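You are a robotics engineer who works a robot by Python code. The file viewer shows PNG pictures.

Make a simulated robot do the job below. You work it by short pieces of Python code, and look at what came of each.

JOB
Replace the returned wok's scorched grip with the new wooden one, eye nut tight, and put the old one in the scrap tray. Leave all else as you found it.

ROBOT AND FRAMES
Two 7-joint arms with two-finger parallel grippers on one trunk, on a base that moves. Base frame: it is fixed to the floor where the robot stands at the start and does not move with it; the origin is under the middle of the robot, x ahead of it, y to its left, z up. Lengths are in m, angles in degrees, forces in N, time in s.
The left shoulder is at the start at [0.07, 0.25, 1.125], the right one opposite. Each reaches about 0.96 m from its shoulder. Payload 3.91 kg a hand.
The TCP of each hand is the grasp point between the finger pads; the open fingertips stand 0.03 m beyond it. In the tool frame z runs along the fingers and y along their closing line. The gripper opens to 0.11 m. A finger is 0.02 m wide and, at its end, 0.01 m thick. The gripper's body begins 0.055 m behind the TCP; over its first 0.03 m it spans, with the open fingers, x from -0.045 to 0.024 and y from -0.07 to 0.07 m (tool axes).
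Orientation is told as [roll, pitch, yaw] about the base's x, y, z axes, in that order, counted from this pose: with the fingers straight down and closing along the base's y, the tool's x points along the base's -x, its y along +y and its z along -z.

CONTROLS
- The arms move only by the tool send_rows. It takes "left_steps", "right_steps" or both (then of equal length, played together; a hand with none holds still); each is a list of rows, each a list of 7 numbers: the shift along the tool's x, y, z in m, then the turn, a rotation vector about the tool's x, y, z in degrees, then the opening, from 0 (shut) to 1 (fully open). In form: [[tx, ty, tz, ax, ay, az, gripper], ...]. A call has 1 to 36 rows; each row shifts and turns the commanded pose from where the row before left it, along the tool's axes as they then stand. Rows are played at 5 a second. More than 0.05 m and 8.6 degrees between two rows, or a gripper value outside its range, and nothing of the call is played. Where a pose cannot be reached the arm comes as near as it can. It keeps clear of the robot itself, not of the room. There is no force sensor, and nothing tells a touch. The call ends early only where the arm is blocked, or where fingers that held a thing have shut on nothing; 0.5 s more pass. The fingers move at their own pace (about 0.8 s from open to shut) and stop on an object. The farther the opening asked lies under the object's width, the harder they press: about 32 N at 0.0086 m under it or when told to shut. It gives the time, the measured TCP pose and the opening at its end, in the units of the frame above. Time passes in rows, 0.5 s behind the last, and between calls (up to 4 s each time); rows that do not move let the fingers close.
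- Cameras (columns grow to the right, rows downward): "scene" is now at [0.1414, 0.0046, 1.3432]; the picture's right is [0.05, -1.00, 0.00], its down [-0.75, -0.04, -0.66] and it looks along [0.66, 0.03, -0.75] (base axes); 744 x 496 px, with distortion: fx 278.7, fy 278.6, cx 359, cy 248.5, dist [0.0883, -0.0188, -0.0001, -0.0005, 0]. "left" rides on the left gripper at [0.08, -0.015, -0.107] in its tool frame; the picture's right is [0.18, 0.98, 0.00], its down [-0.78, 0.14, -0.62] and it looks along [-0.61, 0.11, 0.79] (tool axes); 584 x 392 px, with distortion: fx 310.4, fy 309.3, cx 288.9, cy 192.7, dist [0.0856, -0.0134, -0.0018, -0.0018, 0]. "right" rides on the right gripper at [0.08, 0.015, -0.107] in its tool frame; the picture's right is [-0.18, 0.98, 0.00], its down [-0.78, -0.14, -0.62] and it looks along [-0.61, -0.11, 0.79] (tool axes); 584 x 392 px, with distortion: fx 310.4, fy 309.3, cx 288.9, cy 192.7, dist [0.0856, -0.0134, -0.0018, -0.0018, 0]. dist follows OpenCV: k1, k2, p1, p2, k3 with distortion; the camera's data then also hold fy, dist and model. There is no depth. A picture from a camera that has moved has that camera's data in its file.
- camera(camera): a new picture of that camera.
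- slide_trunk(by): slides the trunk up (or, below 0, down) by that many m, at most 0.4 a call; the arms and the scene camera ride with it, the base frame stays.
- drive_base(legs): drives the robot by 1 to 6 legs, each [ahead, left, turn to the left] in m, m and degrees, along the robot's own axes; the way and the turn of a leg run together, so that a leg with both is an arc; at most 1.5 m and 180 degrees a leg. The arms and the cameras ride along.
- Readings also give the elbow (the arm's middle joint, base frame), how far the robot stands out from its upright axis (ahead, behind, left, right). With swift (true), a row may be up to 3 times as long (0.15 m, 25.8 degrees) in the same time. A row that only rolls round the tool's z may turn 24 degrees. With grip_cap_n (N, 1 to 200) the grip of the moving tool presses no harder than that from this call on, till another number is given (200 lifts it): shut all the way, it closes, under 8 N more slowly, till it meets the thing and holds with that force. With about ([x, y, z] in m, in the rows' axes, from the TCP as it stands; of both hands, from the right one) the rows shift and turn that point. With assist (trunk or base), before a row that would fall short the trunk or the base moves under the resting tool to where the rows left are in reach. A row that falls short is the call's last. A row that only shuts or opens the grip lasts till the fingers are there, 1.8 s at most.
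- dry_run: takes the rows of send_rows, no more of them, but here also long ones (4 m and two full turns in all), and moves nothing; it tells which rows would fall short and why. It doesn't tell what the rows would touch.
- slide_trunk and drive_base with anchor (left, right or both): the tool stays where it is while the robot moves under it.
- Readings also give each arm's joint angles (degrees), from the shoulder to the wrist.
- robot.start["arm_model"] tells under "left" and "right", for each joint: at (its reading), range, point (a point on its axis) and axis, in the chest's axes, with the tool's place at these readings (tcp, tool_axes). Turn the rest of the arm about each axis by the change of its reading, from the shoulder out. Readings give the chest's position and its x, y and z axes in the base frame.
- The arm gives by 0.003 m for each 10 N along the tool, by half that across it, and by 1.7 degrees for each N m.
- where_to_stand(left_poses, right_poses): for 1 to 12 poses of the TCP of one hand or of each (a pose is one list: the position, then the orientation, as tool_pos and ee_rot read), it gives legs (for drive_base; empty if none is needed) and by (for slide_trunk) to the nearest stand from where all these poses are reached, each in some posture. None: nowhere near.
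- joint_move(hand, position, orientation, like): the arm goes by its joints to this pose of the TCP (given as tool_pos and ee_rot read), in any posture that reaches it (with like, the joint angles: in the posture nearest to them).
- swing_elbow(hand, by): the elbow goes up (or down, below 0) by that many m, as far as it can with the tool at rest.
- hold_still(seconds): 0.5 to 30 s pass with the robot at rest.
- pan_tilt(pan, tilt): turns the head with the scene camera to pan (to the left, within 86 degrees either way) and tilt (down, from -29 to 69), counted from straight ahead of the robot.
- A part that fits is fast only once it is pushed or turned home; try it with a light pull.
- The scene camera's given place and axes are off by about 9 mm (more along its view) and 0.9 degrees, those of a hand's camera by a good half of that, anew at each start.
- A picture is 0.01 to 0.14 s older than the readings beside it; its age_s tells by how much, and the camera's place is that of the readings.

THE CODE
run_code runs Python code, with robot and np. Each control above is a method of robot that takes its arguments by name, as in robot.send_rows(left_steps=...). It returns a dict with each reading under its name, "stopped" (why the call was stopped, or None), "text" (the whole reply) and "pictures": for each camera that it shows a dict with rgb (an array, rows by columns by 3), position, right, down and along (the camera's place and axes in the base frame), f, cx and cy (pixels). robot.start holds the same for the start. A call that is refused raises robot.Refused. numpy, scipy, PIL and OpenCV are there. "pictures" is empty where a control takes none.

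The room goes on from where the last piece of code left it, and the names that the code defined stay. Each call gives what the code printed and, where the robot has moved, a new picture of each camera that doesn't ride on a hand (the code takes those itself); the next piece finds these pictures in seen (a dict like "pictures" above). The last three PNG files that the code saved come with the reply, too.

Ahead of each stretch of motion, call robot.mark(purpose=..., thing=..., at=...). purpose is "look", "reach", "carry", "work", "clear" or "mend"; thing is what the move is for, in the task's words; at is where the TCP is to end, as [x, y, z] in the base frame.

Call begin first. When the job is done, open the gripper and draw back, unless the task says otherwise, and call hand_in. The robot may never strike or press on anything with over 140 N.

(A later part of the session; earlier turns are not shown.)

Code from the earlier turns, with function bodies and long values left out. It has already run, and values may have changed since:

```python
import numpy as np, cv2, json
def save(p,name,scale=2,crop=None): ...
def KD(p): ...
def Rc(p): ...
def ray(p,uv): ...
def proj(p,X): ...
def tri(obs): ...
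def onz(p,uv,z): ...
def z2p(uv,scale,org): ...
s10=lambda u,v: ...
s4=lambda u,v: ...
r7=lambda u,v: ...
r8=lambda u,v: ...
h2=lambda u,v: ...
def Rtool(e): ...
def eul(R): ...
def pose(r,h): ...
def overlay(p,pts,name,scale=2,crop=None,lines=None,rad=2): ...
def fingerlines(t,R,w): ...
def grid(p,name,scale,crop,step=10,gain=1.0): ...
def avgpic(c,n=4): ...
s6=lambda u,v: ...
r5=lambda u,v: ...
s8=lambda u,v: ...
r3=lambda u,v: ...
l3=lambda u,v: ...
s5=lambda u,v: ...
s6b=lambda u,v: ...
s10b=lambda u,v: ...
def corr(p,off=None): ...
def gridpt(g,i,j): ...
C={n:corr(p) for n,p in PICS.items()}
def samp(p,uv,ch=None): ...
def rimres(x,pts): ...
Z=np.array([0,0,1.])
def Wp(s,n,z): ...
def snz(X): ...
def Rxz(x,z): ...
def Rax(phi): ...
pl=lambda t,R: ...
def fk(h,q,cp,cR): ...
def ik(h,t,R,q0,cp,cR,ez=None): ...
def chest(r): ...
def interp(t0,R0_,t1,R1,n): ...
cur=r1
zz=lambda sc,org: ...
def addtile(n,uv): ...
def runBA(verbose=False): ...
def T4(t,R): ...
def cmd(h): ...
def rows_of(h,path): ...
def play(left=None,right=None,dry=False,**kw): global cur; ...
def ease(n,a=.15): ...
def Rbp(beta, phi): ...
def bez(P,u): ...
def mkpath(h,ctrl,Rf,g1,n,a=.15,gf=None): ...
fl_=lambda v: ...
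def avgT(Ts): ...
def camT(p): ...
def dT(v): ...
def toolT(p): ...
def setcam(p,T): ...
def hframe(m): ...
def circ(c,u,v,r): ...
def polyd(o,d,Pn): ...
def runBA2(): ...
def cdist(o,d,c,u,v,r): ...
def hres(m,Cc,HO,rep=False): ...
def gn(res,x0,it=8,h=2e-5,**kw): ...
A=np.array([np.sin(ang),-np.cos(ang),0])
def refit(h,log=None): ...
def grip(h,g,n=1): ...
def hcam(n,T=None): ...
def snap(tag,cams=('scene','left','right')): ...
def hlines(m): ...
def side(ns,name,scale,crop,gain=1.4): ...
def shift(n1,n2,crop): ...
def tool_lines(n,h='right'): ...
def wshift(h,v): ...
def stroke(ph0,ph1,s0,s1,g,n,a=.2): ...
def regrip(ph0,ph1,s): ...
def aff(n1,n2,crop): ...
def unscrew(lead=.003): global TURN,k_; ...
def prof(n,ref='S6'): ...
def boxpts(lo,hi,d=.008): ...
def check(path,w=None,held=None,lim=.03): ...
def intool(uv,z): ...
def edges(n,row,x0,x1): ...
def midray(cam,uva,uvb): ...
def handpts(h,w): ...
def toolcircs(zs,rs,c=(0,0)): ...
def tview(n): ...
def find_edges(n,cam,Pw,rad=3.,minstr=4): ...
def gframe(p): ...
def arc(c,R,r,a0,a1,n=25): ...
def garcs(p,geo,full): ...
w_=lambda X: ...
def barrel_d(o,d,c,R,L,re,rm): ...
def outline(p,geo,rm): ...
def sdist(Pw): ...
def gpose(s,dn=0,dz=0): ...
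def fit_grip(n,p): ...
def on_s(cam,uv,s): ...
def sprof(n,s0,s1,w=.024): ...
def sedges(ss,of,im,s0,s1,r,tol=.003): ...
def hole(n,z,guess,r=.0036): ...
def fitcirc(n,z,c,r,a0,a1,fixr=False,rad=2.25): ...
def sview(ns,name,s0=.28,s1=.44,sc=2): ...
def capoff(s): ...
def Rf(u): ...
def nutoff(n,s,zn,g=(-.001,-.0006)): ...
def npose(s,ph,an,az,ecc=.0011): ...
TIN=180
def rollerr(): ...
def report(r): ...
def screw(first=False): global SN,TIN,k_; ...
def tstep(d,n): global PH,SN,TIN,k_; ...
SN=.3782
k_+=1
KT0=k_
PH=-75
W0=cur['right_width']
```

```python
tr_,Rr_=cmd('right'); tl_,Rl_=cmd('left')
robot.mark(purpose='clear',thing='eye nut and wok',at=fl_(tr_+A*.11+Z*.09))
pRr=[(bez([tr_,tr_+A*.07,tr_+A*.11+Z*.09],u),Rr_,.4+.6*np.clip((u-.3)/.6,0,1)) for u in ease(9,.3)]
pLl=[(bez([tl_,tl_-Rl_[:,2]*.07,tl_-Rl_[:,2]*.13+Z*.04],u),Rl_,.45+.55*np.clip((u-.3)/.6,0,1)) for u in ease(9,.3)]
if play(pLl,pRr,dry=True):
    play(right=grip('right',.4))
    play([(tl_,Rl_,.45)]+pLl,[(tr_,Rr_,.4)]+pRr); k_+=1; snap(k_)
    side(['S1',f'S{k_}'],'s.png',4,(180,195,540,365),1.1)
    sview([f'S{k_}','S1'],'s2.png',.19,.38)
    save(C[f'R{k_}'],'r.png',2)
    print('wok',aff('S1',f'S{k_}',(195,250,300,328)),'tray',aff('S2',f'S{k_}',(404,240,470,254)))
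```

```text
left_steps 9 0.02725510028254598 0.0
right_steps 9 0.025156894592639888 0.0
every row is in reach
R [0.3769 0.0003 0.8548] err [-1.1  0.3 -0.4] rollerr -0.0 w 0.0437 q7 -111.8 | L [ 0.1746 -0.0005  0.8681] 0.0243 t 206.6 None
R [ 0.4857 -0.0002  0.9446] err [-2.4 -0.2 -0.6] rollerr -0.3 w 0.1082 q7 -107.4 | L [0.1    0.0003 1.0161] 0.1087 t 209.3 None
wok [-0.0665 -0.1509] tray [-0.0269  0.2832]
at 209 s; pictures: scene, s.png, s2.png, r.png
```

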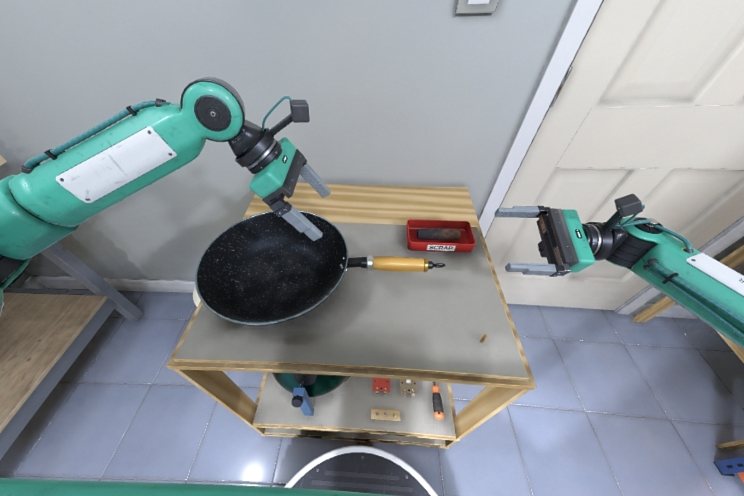

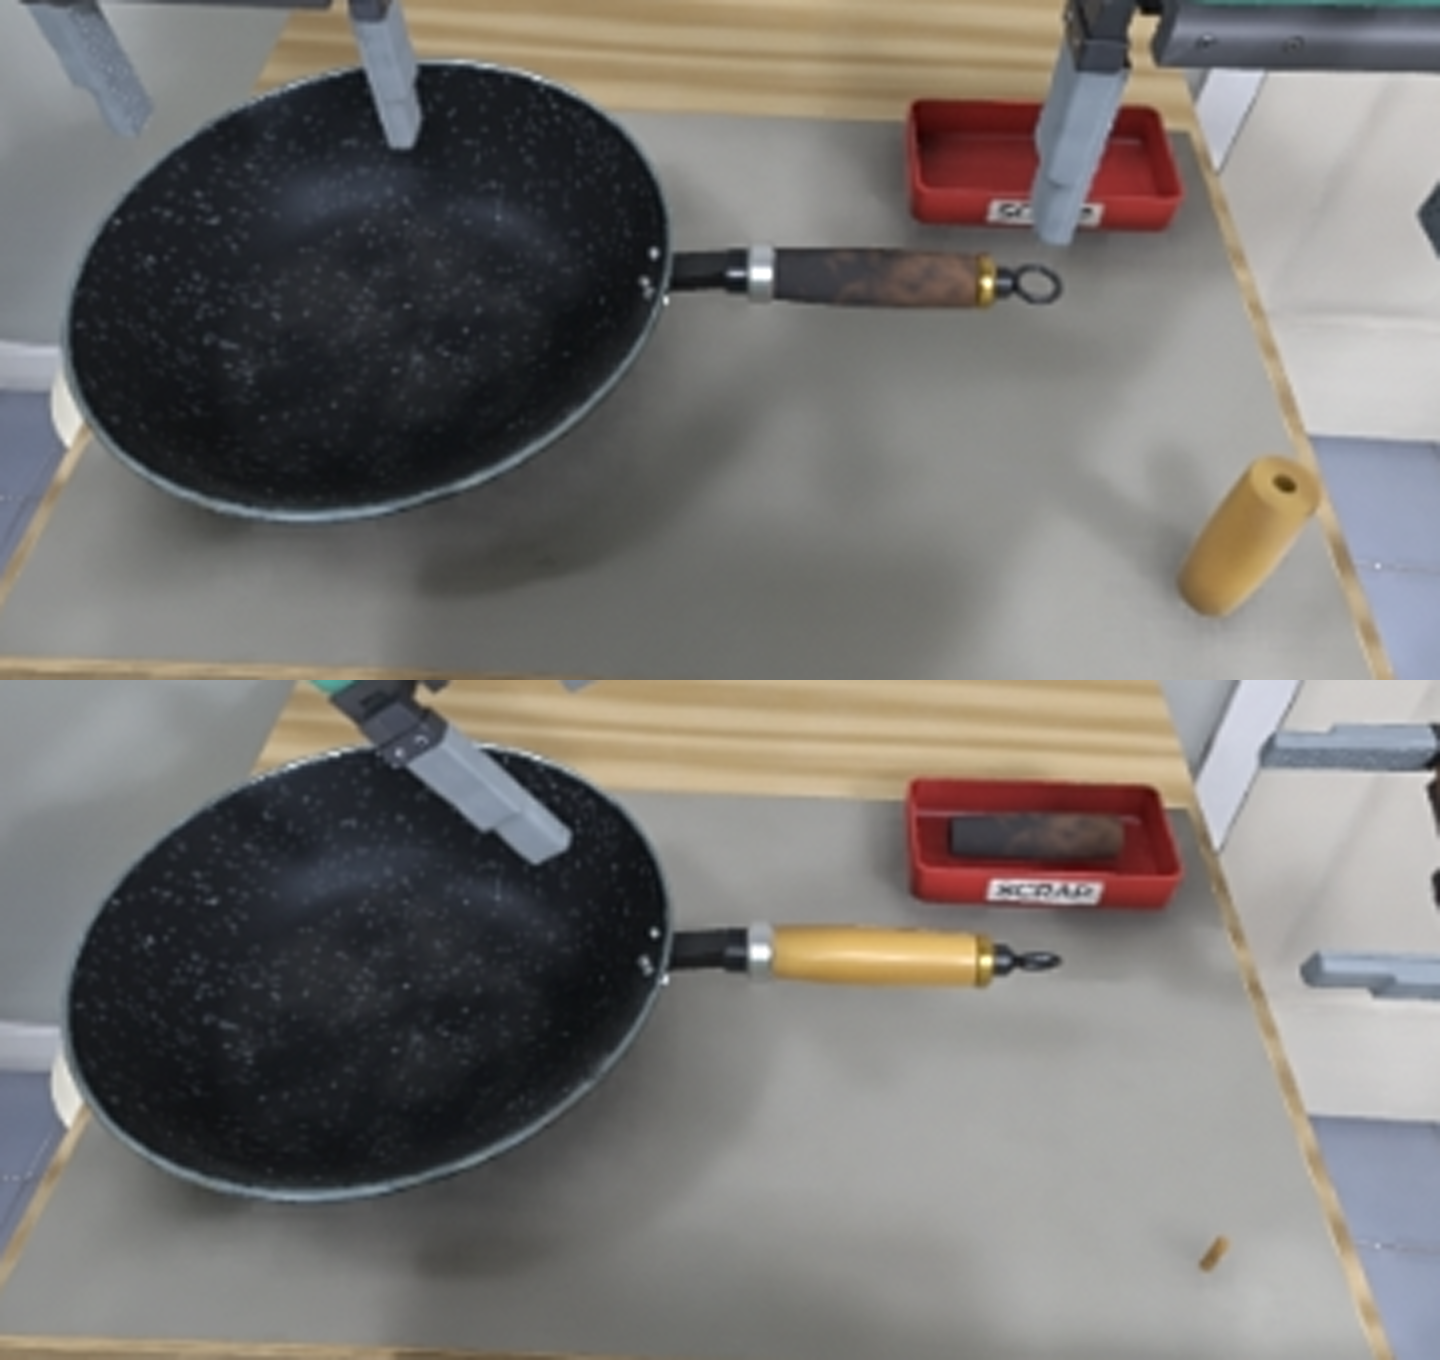

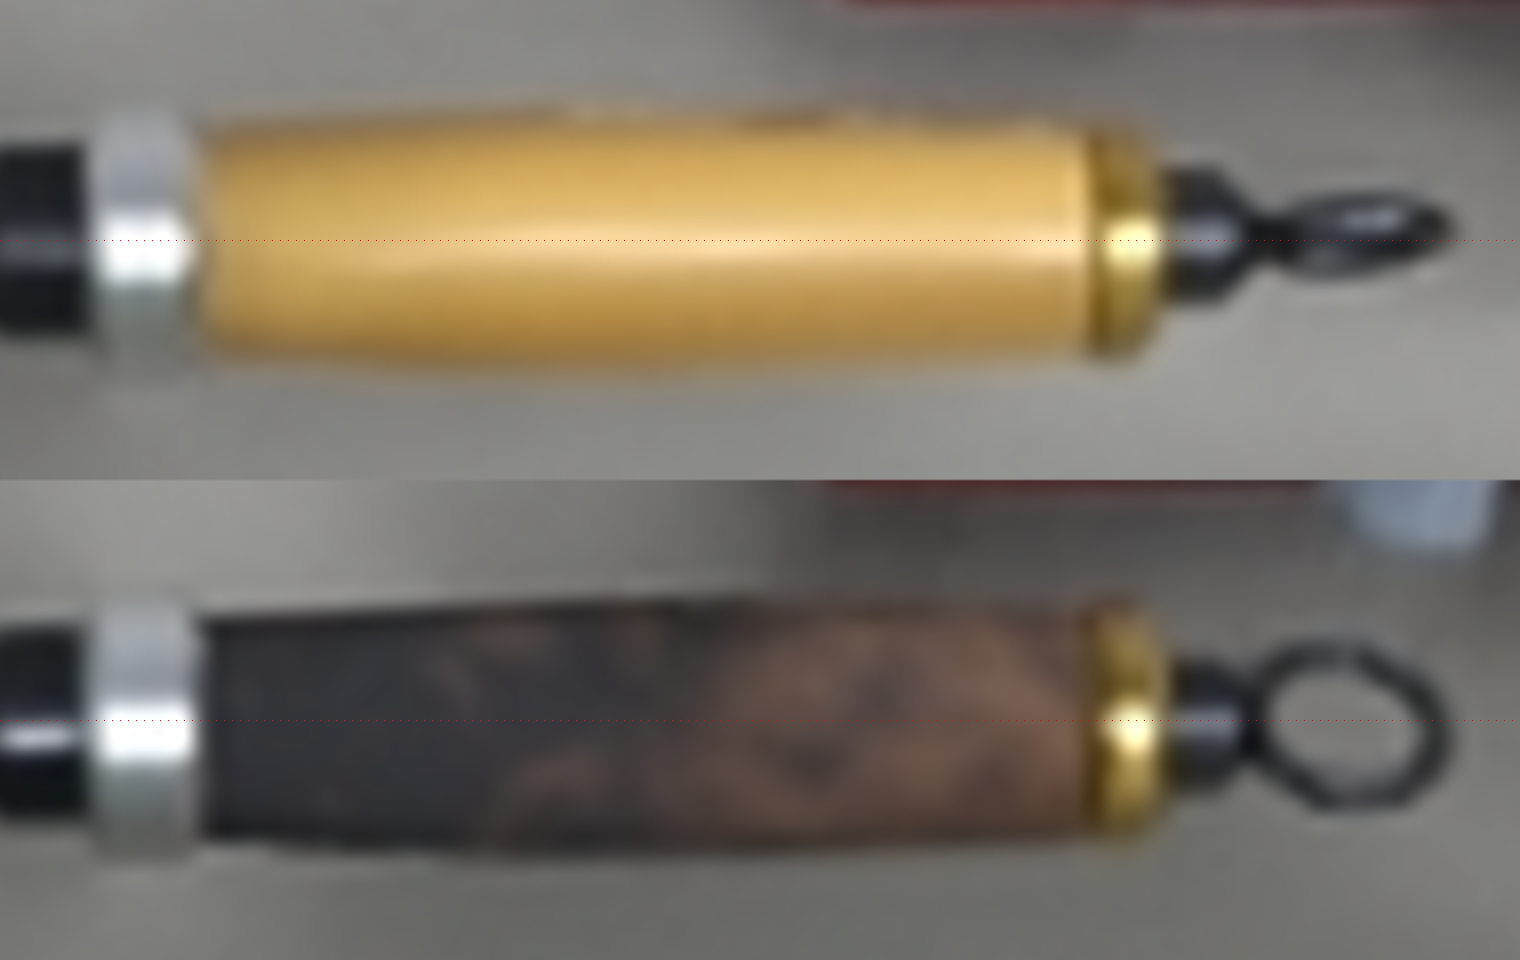

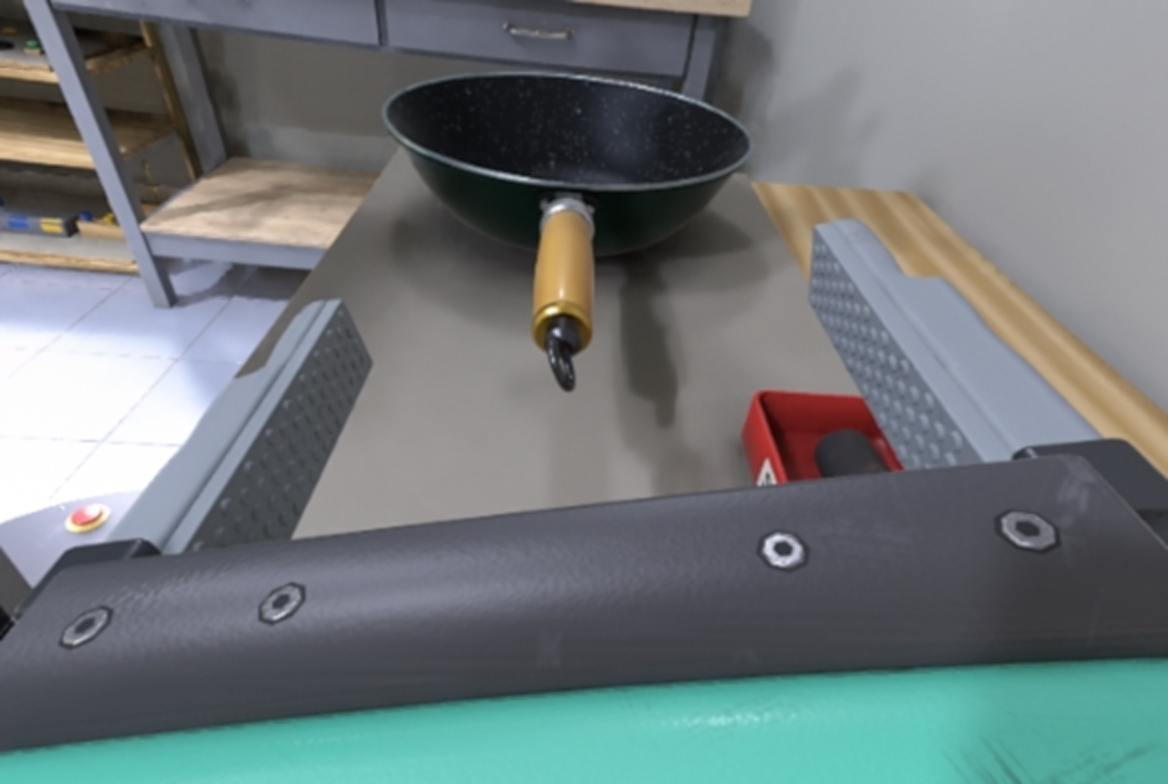

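Request:
hand_in()

```text
Handed in.
```

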